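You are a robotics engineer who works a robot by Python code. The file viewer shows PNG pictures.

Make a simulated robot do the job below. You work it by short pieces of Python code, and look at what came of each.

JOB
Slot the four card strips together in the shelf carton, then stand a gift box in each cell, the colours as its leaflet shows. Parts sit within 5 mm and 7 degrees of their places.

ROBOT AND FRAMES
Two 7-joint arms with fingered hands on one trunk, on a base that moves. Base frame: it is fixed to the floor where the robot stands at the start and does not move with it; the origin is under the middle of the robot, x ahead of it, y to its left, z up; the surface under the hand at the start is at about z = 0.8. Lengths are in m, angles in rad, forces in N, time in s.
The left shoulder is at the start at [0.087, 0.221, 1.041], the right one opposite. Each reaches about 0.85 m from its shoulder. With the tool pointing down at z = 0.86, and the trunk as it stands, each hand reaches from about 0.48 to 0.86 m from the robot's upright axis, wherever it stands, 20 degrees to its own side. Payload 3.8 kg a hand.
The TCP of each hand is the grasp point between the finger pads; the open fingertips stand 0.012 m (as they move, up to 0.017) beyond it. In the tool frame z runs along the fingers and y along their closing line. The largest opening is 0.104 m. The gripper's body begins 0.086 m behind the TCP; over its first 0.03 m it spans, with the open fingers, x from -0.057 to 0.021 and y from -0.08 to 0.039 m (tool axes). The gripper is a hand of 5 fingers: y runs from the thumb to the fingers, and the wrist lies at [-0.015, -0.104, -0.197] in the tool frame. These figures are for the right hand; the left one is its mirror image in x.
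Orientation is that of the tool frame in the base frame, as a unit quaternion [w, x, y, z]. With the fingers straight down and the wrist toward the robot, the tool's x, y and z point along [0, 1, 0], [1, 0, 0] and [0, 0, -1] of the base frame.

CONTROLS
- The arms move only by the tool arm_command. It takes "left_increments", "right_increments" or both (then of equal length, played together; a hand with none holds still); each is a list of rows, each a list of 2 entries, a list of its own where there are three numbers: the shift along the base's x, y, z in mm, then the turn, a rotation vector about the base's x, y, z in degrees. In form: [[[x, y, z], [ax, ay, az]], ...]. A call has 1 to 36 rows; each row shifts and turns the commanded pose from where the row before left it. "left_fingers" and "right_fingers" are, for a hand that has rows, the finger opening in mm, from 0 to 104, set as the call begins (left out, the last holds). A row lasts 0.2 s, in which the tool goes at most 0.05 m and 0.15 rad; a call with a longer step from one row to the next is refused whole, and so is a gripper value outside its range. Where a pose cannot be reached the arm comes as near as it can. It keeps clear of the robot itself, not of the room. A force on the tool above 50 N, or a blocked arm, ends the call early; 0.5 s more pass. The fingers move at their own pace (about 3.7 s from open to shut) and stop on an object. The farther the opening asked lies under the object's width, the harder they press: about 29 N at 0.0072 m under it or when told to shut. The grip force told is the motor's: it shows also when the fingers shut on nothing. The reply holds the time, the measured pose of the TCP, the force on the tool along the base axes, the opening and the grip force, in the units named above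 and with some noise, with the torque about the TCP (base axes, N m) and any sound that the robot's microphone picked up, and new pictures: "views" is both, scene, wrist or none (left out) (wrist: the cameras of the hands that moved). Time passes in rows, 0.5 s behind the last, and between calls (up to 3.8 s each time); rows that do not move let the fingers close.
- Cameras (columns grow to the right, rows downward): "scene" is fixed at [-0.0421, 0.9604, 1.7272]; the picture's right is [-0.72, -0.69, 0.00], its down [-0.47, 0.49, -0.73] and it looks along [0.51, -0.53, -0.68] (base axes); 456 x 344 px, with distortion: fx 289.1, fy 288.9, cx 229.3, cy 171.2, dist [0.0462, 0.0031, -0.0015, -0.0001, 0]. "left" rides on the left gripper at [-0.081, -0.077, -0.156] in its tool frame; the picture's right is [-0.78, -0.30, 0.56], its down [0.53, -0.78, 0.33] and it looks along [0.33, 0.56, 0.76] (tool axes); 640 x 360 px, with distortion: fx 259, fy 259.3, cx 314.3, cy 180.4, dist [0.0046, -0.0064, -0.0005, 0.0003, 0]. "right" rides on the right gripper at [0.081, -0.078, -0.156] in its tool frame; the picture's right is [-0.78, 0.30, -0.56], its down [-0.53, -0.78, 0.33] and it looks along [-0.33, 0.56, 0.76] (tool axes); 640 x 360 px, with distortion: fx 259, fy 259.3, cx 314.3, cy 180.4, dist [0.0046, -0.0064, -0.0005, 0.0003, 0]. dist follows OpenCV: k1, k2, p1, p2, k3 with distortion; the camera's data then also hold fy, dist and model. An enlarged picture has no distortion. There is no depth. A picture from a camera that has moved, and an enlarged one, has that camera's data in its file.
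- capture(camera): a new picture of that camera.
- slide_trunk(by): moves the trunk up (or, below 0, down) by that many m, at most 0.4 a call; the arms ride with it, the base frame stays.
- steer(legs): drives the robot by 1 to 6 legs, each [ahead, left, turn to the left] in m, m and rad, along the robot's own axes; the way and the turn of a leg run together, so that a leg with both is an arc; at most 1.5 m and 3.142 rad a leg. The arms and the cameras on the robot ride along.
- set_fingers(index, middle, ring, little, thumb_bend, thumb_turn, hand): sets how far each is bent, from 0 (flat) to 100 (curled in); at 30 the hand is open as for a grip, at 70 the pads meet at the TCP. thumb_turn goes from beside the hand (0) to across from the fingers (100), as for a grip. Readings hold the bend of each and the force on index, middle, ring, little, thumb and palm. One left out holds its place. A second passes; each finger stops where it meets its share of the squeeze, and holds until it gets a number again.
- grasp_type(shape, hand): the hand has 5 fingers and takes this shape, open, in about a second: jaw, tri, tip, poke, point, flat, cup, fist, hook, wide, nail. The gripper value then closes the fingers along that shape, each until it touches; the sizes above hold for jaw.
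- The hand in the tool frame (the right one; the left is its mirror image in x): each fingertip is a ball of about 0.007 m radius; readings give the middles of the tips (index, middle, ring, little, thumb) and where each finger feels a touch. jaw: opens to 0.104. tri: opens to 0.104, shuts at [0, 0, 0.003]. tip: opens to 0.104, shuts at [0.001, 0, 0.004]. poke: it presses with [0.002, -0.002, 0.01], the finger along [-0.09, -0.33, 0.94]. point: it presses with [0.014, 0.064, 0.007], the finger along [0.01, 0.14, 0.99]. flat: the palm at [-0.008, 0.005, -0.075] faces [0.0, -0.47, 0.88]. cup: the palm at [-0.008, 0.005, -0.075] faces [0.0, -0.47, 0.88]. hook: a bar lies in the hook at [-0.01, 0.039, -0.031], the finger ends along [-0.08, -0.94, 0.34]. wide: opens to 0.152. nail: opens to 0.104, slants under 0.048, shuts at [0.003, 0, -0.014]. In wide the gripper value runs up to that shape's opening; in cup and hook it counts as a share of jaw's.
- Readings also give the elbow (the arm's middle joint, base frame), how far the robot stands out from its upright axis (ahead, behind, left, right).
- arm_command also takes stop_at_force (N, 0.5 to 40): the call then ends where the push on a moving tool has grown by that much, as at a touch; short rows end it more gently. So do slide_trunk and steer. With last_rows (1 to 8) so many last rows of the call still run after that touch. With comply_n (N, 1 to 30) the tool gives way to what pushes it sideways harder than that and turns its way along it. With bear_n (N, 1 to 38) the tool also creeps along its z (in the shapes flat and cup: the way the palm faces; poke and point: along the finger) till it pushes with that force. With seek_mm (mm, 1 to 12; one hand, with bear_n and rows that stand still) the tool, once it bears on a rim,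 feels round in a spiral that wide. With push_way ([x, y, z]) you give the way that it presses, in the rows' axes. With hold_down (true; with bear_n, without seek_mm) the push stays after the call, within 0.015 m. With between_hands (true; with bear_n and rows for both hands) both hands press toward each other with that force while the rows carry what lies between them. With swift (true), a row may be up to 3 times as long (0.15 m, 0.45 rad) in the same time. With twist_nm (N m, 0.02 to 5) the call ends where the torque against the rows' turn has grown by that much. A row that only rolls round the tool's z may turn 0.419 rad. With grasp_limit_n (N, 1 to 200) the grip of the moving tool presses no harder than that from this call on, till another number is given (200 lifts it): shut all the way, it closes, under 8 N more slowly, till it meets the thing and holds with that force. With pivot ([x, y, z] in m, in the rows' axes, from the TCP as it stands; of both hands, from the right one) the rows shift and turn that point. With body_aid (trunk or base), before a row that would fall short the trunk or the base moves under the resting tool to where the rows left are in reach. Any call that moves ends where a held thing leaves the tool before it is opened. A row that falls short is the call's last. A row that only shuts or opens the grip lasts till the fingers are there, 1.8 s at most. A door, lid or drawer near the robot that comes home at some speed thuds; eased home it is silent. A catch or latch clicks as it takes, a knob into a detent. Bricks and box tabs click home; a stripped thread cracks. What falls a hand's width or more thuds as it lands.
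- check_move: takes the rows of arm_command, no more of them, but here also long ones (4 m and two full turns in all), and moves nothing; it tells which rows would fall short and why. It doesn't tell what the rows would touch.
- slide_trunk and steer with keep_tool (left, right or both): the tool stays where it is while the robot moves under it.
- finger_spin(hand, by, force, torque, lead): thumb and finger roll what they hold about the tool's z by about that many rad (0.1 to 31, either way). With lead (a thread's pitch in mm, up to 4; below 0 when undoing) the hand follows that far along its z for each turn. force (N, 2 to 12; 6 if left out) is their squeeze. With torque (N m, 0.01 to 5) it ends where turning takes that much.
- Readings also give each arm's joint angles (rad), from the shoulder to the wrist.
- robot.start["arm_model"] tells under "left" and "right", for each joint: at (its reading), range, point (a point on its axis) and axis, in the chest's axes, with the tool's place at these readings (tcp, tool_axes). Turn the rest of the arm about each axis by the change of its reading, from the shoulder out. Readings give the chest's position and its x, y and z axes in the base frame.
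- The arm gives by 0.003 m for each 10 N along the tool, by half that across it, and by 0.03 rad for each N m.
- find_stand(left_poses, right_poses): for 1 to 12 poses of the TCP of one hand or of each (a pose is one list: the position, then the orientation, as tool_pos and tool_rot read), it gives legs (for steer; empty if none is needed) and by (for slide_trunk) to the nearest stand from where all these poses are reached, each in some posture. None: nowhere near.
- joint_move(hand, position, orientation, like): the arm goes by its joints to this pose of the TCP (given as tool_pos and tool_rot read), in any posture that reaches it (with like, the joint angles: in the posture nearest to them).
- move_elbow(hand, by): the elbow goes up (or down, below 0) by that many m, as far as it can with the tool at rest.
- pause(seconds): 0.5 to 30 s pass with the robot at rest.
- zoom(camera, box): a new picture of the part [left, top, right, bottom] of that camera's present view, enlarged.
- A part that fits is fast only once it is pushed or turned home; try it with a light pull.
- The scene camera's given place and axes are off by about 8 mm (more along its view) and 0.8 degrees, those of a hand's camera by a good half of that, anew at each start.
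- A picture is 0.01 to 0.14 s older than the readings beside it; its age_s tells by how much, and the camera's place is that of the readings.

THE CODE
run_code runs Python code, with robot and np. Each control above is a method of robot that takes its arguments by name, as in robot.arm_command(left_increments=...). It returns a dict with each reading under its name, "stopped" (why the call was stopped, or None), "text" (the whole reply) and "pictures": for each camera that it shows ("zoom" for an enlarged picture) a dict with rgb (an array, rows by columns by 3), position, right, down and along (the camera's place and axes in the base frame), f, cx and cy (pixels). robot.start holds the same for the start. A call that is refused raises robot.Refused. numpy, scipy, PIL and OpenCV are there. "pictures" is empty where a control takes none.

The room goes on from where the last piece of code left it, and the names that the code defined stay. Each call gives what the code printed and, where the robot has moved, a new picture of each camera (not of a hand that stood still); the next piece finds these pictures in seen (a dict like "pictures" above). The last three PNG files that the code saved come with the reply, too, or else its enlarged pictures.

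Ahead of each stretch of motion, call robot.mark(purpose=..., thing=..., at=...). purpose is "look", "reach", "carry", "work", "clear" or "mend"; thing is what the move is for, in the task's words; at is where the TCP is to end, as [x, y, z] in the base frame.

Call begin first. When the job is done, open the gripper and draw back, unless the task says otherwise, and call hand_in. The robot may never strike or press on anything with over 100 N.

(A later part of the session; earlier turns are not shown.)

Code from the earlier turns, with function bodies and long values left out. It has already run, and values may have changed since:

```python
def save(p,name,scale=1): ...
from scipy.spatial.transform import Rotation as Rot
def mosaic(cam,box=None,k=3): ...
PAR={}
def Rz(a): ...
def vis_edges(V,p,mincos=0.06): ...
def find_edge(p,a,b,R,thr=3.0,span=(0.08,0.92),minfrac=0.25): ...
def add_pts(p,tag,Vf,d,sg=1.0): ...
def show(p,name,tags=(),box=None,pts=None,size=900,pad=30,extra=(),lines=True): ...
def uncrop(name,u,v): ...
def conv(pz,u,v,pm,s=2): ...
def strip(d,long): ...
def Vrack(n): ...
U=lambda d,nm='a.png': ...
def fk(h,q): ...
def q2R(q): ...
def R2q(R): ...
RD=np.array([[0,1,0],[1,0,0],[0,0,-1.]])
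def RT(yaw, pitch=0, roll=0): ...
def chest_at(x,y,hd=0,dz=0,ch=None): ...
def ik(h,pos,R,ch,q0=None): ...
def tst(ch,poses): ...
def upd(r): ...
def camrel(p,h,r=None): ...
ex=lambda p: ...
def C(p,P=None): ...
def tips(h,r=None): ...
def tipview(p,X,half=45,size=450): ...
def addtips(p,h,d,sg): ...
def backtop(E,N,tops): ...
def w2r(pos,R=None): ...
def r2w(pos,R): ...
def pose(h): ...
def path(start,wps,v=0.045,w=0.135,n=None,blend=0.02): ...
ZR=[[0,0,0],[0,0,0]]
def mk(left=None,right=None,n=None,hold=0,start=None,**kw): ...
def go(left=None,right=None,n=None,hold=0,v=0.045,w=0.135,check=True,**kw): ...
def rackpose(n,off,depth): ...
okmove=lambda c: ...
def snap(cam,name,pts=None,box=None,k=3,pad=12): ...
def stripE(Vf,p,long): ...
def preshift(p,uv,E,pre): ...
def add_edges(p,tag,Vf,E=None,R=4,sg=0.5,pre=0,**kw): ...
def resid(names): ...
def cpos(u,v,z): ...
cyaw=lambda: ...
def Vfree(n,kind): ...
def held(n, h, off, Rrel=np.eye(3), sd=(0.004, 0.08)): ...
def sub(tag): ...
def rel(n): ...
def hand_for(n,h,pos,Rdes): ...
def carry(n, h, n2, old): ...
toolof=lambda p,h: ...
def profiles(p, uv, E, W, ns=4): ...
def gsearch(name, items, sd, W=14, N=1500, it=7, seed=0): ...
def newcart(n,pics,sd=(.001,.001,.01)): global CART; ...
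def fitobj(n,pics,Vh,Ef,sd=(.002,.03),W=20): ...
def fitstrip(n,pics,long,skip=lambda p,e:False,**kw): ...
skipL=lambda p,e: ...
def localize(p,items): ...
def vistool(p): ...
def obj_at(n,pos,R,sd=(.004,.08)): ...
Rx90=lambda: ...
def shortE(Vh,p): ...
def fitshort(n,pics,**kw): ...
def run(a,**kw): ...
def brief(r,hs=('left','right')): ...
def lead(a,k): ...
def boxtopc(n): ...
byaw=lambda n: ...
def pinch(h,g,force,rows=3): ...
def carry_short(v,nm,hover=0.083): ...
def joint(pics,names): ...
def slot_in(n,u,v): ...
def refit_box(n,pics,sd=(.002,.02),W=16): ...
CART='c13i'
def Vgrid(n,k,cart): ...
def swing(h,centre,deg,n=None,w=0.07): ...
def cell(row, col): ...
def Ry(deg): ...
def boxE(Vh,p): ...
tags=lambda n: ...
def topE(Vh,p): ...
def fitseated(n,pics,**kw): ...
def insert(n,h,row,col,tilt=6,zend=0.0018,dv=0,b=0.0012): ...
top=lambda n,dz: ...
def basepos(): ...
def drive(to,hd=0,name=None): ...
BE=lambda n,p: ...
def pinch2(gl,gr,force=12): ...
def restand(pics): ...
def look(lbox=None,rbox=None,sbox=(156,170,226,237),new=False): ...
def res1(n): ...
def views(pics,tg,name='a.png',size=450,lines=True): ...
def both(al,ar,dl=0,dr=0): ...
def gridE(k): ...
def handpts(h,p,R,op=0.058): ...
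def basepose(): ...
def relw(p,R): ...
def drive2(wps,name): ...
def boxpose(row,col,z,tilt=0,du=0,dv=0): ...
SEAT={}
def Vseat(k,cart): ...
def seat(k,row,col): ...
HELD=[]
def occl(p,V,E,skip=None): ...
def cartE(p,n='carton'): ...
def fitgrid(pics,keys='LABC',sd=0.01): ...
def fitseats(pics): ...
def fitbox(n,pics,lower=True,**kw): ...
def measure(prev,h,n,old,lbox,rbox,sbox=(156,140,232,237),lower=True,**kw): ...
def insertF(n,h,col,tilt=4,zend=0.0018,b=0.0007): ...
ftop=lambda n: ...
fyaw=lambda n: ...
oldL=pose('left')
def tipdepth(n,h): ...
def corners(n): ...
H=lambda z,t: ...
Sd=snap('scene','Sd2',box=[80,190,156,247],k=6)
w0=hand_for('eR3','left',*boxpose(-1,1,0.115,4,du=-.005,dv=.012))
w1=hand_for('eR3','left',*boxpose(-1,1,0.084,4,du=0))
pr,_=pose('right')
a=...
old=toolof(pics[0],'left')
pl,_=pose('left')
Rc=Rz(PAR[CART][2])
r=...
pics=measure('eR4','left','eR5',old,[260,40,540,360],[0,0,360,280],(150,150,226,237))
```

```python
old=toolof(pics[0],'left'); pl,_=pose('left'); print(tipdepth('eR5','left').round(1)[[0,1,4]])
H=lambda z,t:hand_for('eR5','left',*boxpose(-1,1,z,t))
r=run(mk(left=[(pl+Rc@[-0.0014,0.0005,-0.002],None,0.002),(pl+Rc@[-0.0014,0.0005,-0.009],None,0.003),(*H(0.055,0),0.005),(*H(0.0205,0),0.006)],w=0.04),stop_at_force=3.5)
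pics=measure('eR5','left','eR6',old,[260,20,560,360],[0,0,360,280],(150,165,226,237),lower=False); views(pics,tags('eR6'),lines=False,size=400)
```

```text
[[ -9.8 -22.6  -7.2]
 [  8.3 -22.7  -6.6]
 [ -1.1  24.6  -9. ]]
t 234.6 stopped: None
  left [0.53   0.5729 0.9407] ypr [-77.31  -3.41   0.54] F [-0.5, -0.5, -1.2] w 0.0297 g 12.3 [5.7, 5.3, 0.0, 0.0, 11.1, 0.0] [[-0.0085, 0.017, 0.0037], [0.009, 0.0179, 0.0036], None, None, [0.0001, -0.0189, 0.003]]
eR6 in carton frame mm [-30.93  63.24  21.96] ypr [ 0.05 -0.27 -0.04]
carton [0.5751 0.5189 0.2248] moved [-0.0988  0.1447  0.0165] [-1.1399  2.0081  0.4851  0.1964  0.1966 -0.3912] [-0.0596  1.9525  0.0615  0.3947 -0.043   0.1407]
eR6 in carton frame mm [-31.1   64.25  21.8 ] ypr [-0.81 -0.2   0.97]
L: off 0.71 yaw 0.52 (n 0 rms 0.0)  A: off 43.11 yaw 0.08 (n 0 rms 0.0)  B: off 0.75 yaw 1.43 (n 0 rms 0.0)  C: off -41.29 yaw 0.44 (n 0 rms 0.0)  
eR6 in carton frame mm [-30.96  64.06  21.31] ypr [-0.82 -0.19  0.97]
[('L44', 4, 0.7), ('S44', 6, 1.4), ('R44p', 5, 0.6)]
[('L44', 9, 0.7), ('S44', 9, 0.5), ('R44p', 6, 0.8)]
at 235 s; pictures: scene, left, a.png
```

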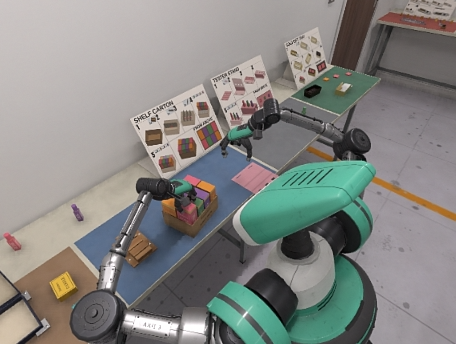

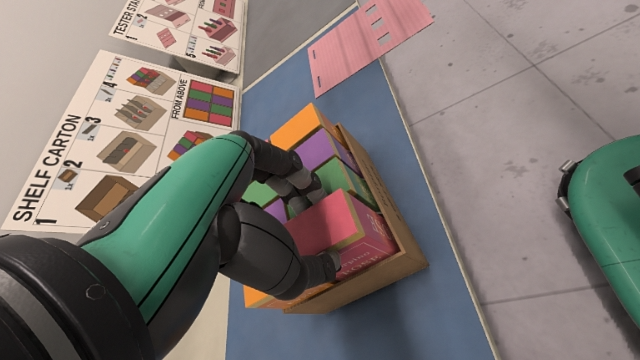

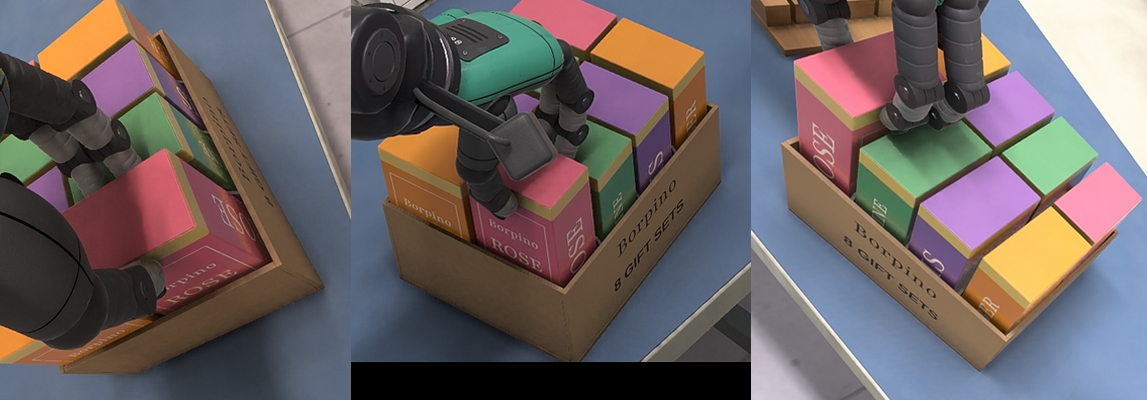

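```python
pl,_=pose('left')
robot.mark(purpose='clear',thing='second rose gift box',at=[0.50,0.74,1.07])
r=upd(robot.arm_command(left_increments=[ZR],left_fingers=47)); brief(r,['left'])
assert r['left_grasp_force']<1
r=run(mk(left=[(pl+[0,0,0.04],None,0.028),(np.array([0.50,0.74,1.07]),RT(-50))]),left_fingers=90)
seat('front1',-1,1); HELD[:]=[]
pics=look([260,0,600,260],[0,0,360,280],(150,165,226,237)); fitseats(pics); fitseats(pics)
print('carton vs start',(PAR[CART]-PAR['carton'])*[1000,1000,57.3])
for k,(row,col) in sorted(SEAT.items()):
    n='fin_'+k; obj_at(n,cpos(*PAR[k][:2],0.0038),Rz(PAR[CART][2]+PAR[k][2]),sd=(.004,.01)); Vh=Vfree(n,'box')
    fitobj(n,pics,Vh,lambda p:occl(p,Vh(PAR),topE(Vh,p),k),sd=(.001,.005)); c=corners(n)[4:].mean(0)
    print(k,'top off nominal mm',(c-[33.3*row,42*(2.5-col),126.1]).round(1),'ypr',np.degrees(Rot.from_matrix(Rz(-PAR[CART][2])@Rot.from_rotvec(PAR[n][3:]).as_matrix()).as_euler('ZYX')).round(1))
views(pics,[CART]+list(SEAT),lines=False)
SF=mosaic('scene',[0,20,385,344],k=3); save(SF,'b.png',1.0)
```

```text
t 237.4 stopped: None
  left [0.5299 0.5729 0.941 ] ypr [-77.31  -3.41   0.54] F [0.1, 0.22, -0.38] w 0.0457 g 0.1 [0.0, 0.0, 0.0, 0.0, 0.0, 0.0] 
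t 239.5 stopped: None
  left [0.4982 0.7399 1.0715] ypr [-50.17  -0.22  -0.08] F [0.4, -0.1, 0.2] w 0.0911 g 0.1 [0.1, 0.0, 0.0, 0.1, 0.0, 0.0] 
carton [0.575  0.519  0.2248] moved [-0.1777  0.2642  0.0119] [-1.5067  0.2734  0.7918 -0.0752  0.2982 -0.1027] [ 0.0337  1.7383 -0.3467  0.4163 -0.0217  0.0671]
carton vs start [-0.0536  1.5987  0.6149]
back1 top off nominal mm [0.1 1.5 1. ] ypr [-0.  -0.5 -0.1]
back2 top off nominal mm [-0.7  1.5  1.1] ypr [-0.2 -0.5 -0.1]
back3 top off nominal mm [-0.3  2.1  1.1] ypr [ 0.4 -0.6 -0.2]
back4 top off nominal mm [0.8 0.4 0.8] ypr [ 0.3 -0.7 -0.1]
front1 top off nominal mm [0.3 0.  1. ] ypr [-0.6 -0.4  0.1]
front2 top off nominal mm [0.7 0.1 1.1] ypr [ 1.  -0.3 -0. ]
front3 top off nominal mm [0.5 1.8 1. ] ypr [ 0.3 -0.3 -0. ]
front4 top off nominal mm [1.5 0.4 1.1] ypr [-0.4 -0.6 -0.3]
at 240 s; pictures: scene, left, a.png, b.png
```

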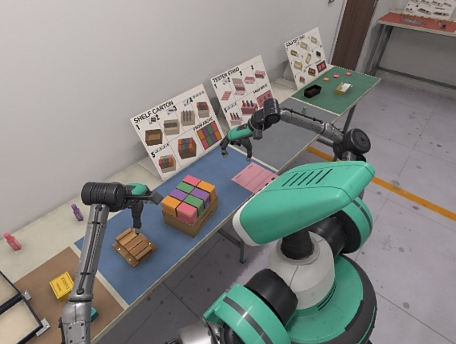

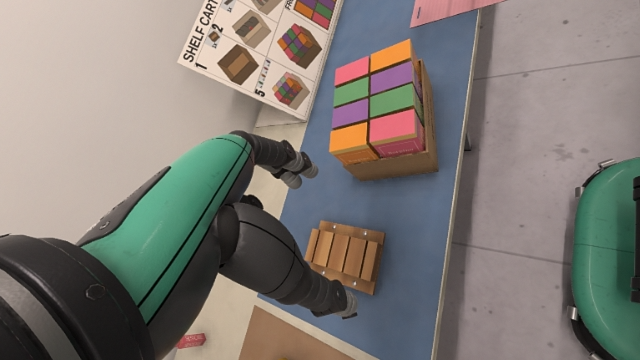

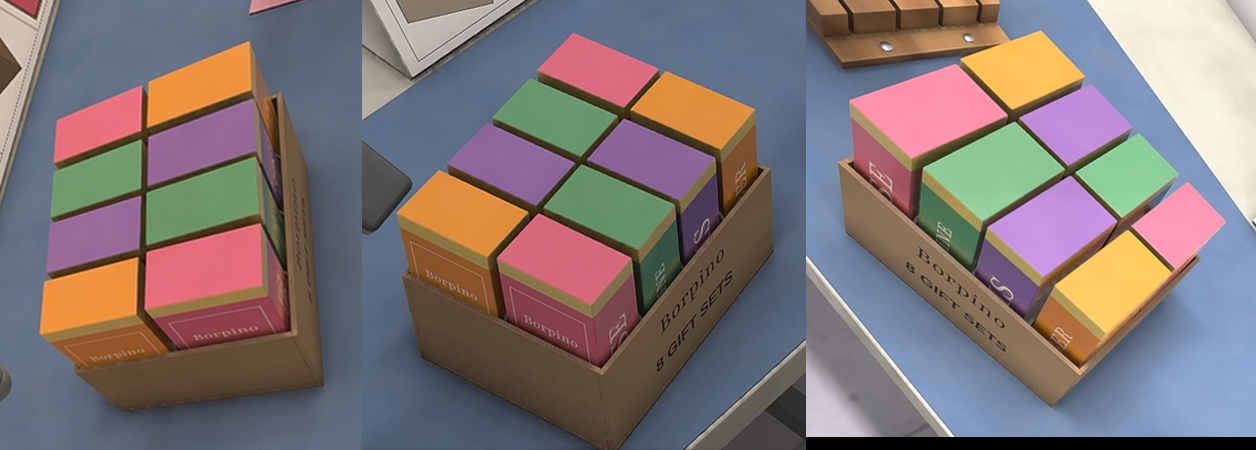

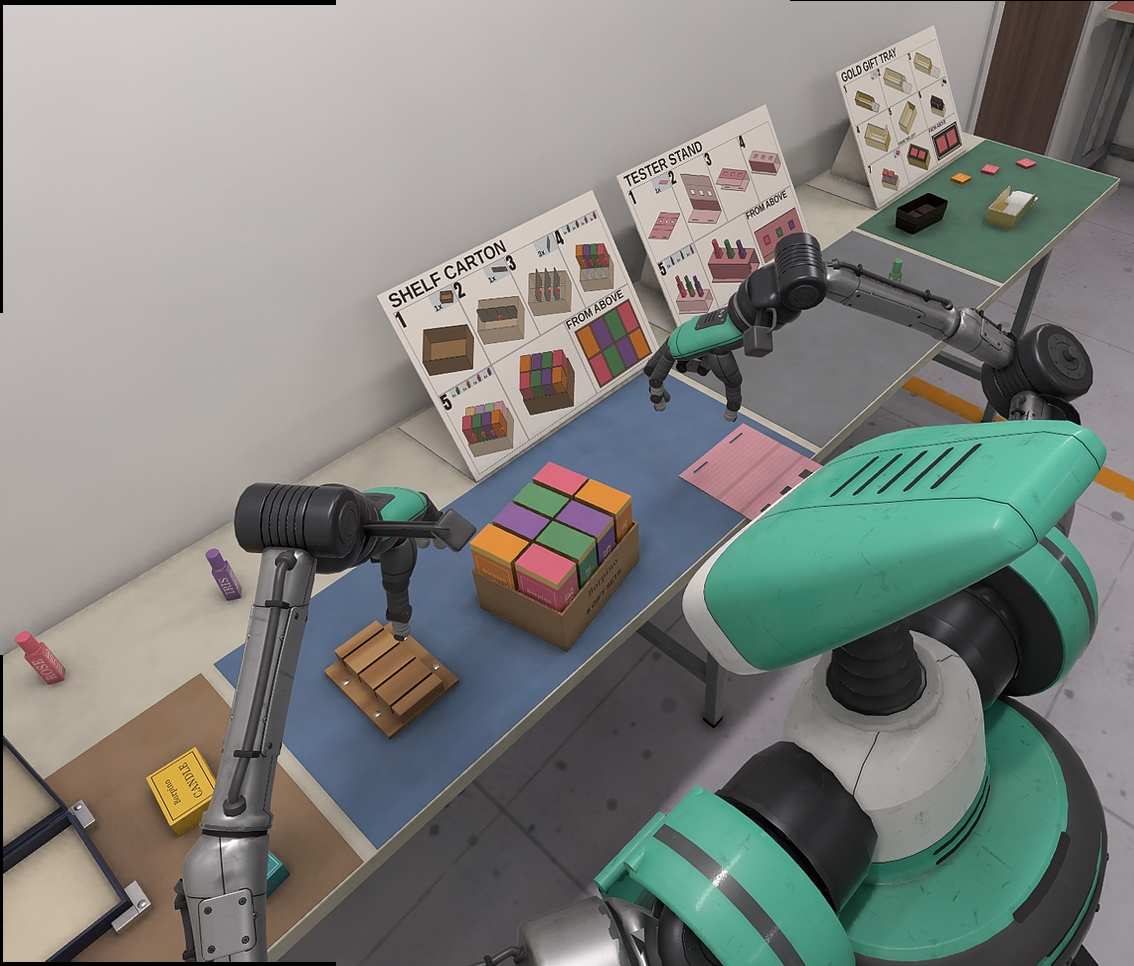

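Request:
hand_in()

```text
Handed in.
```

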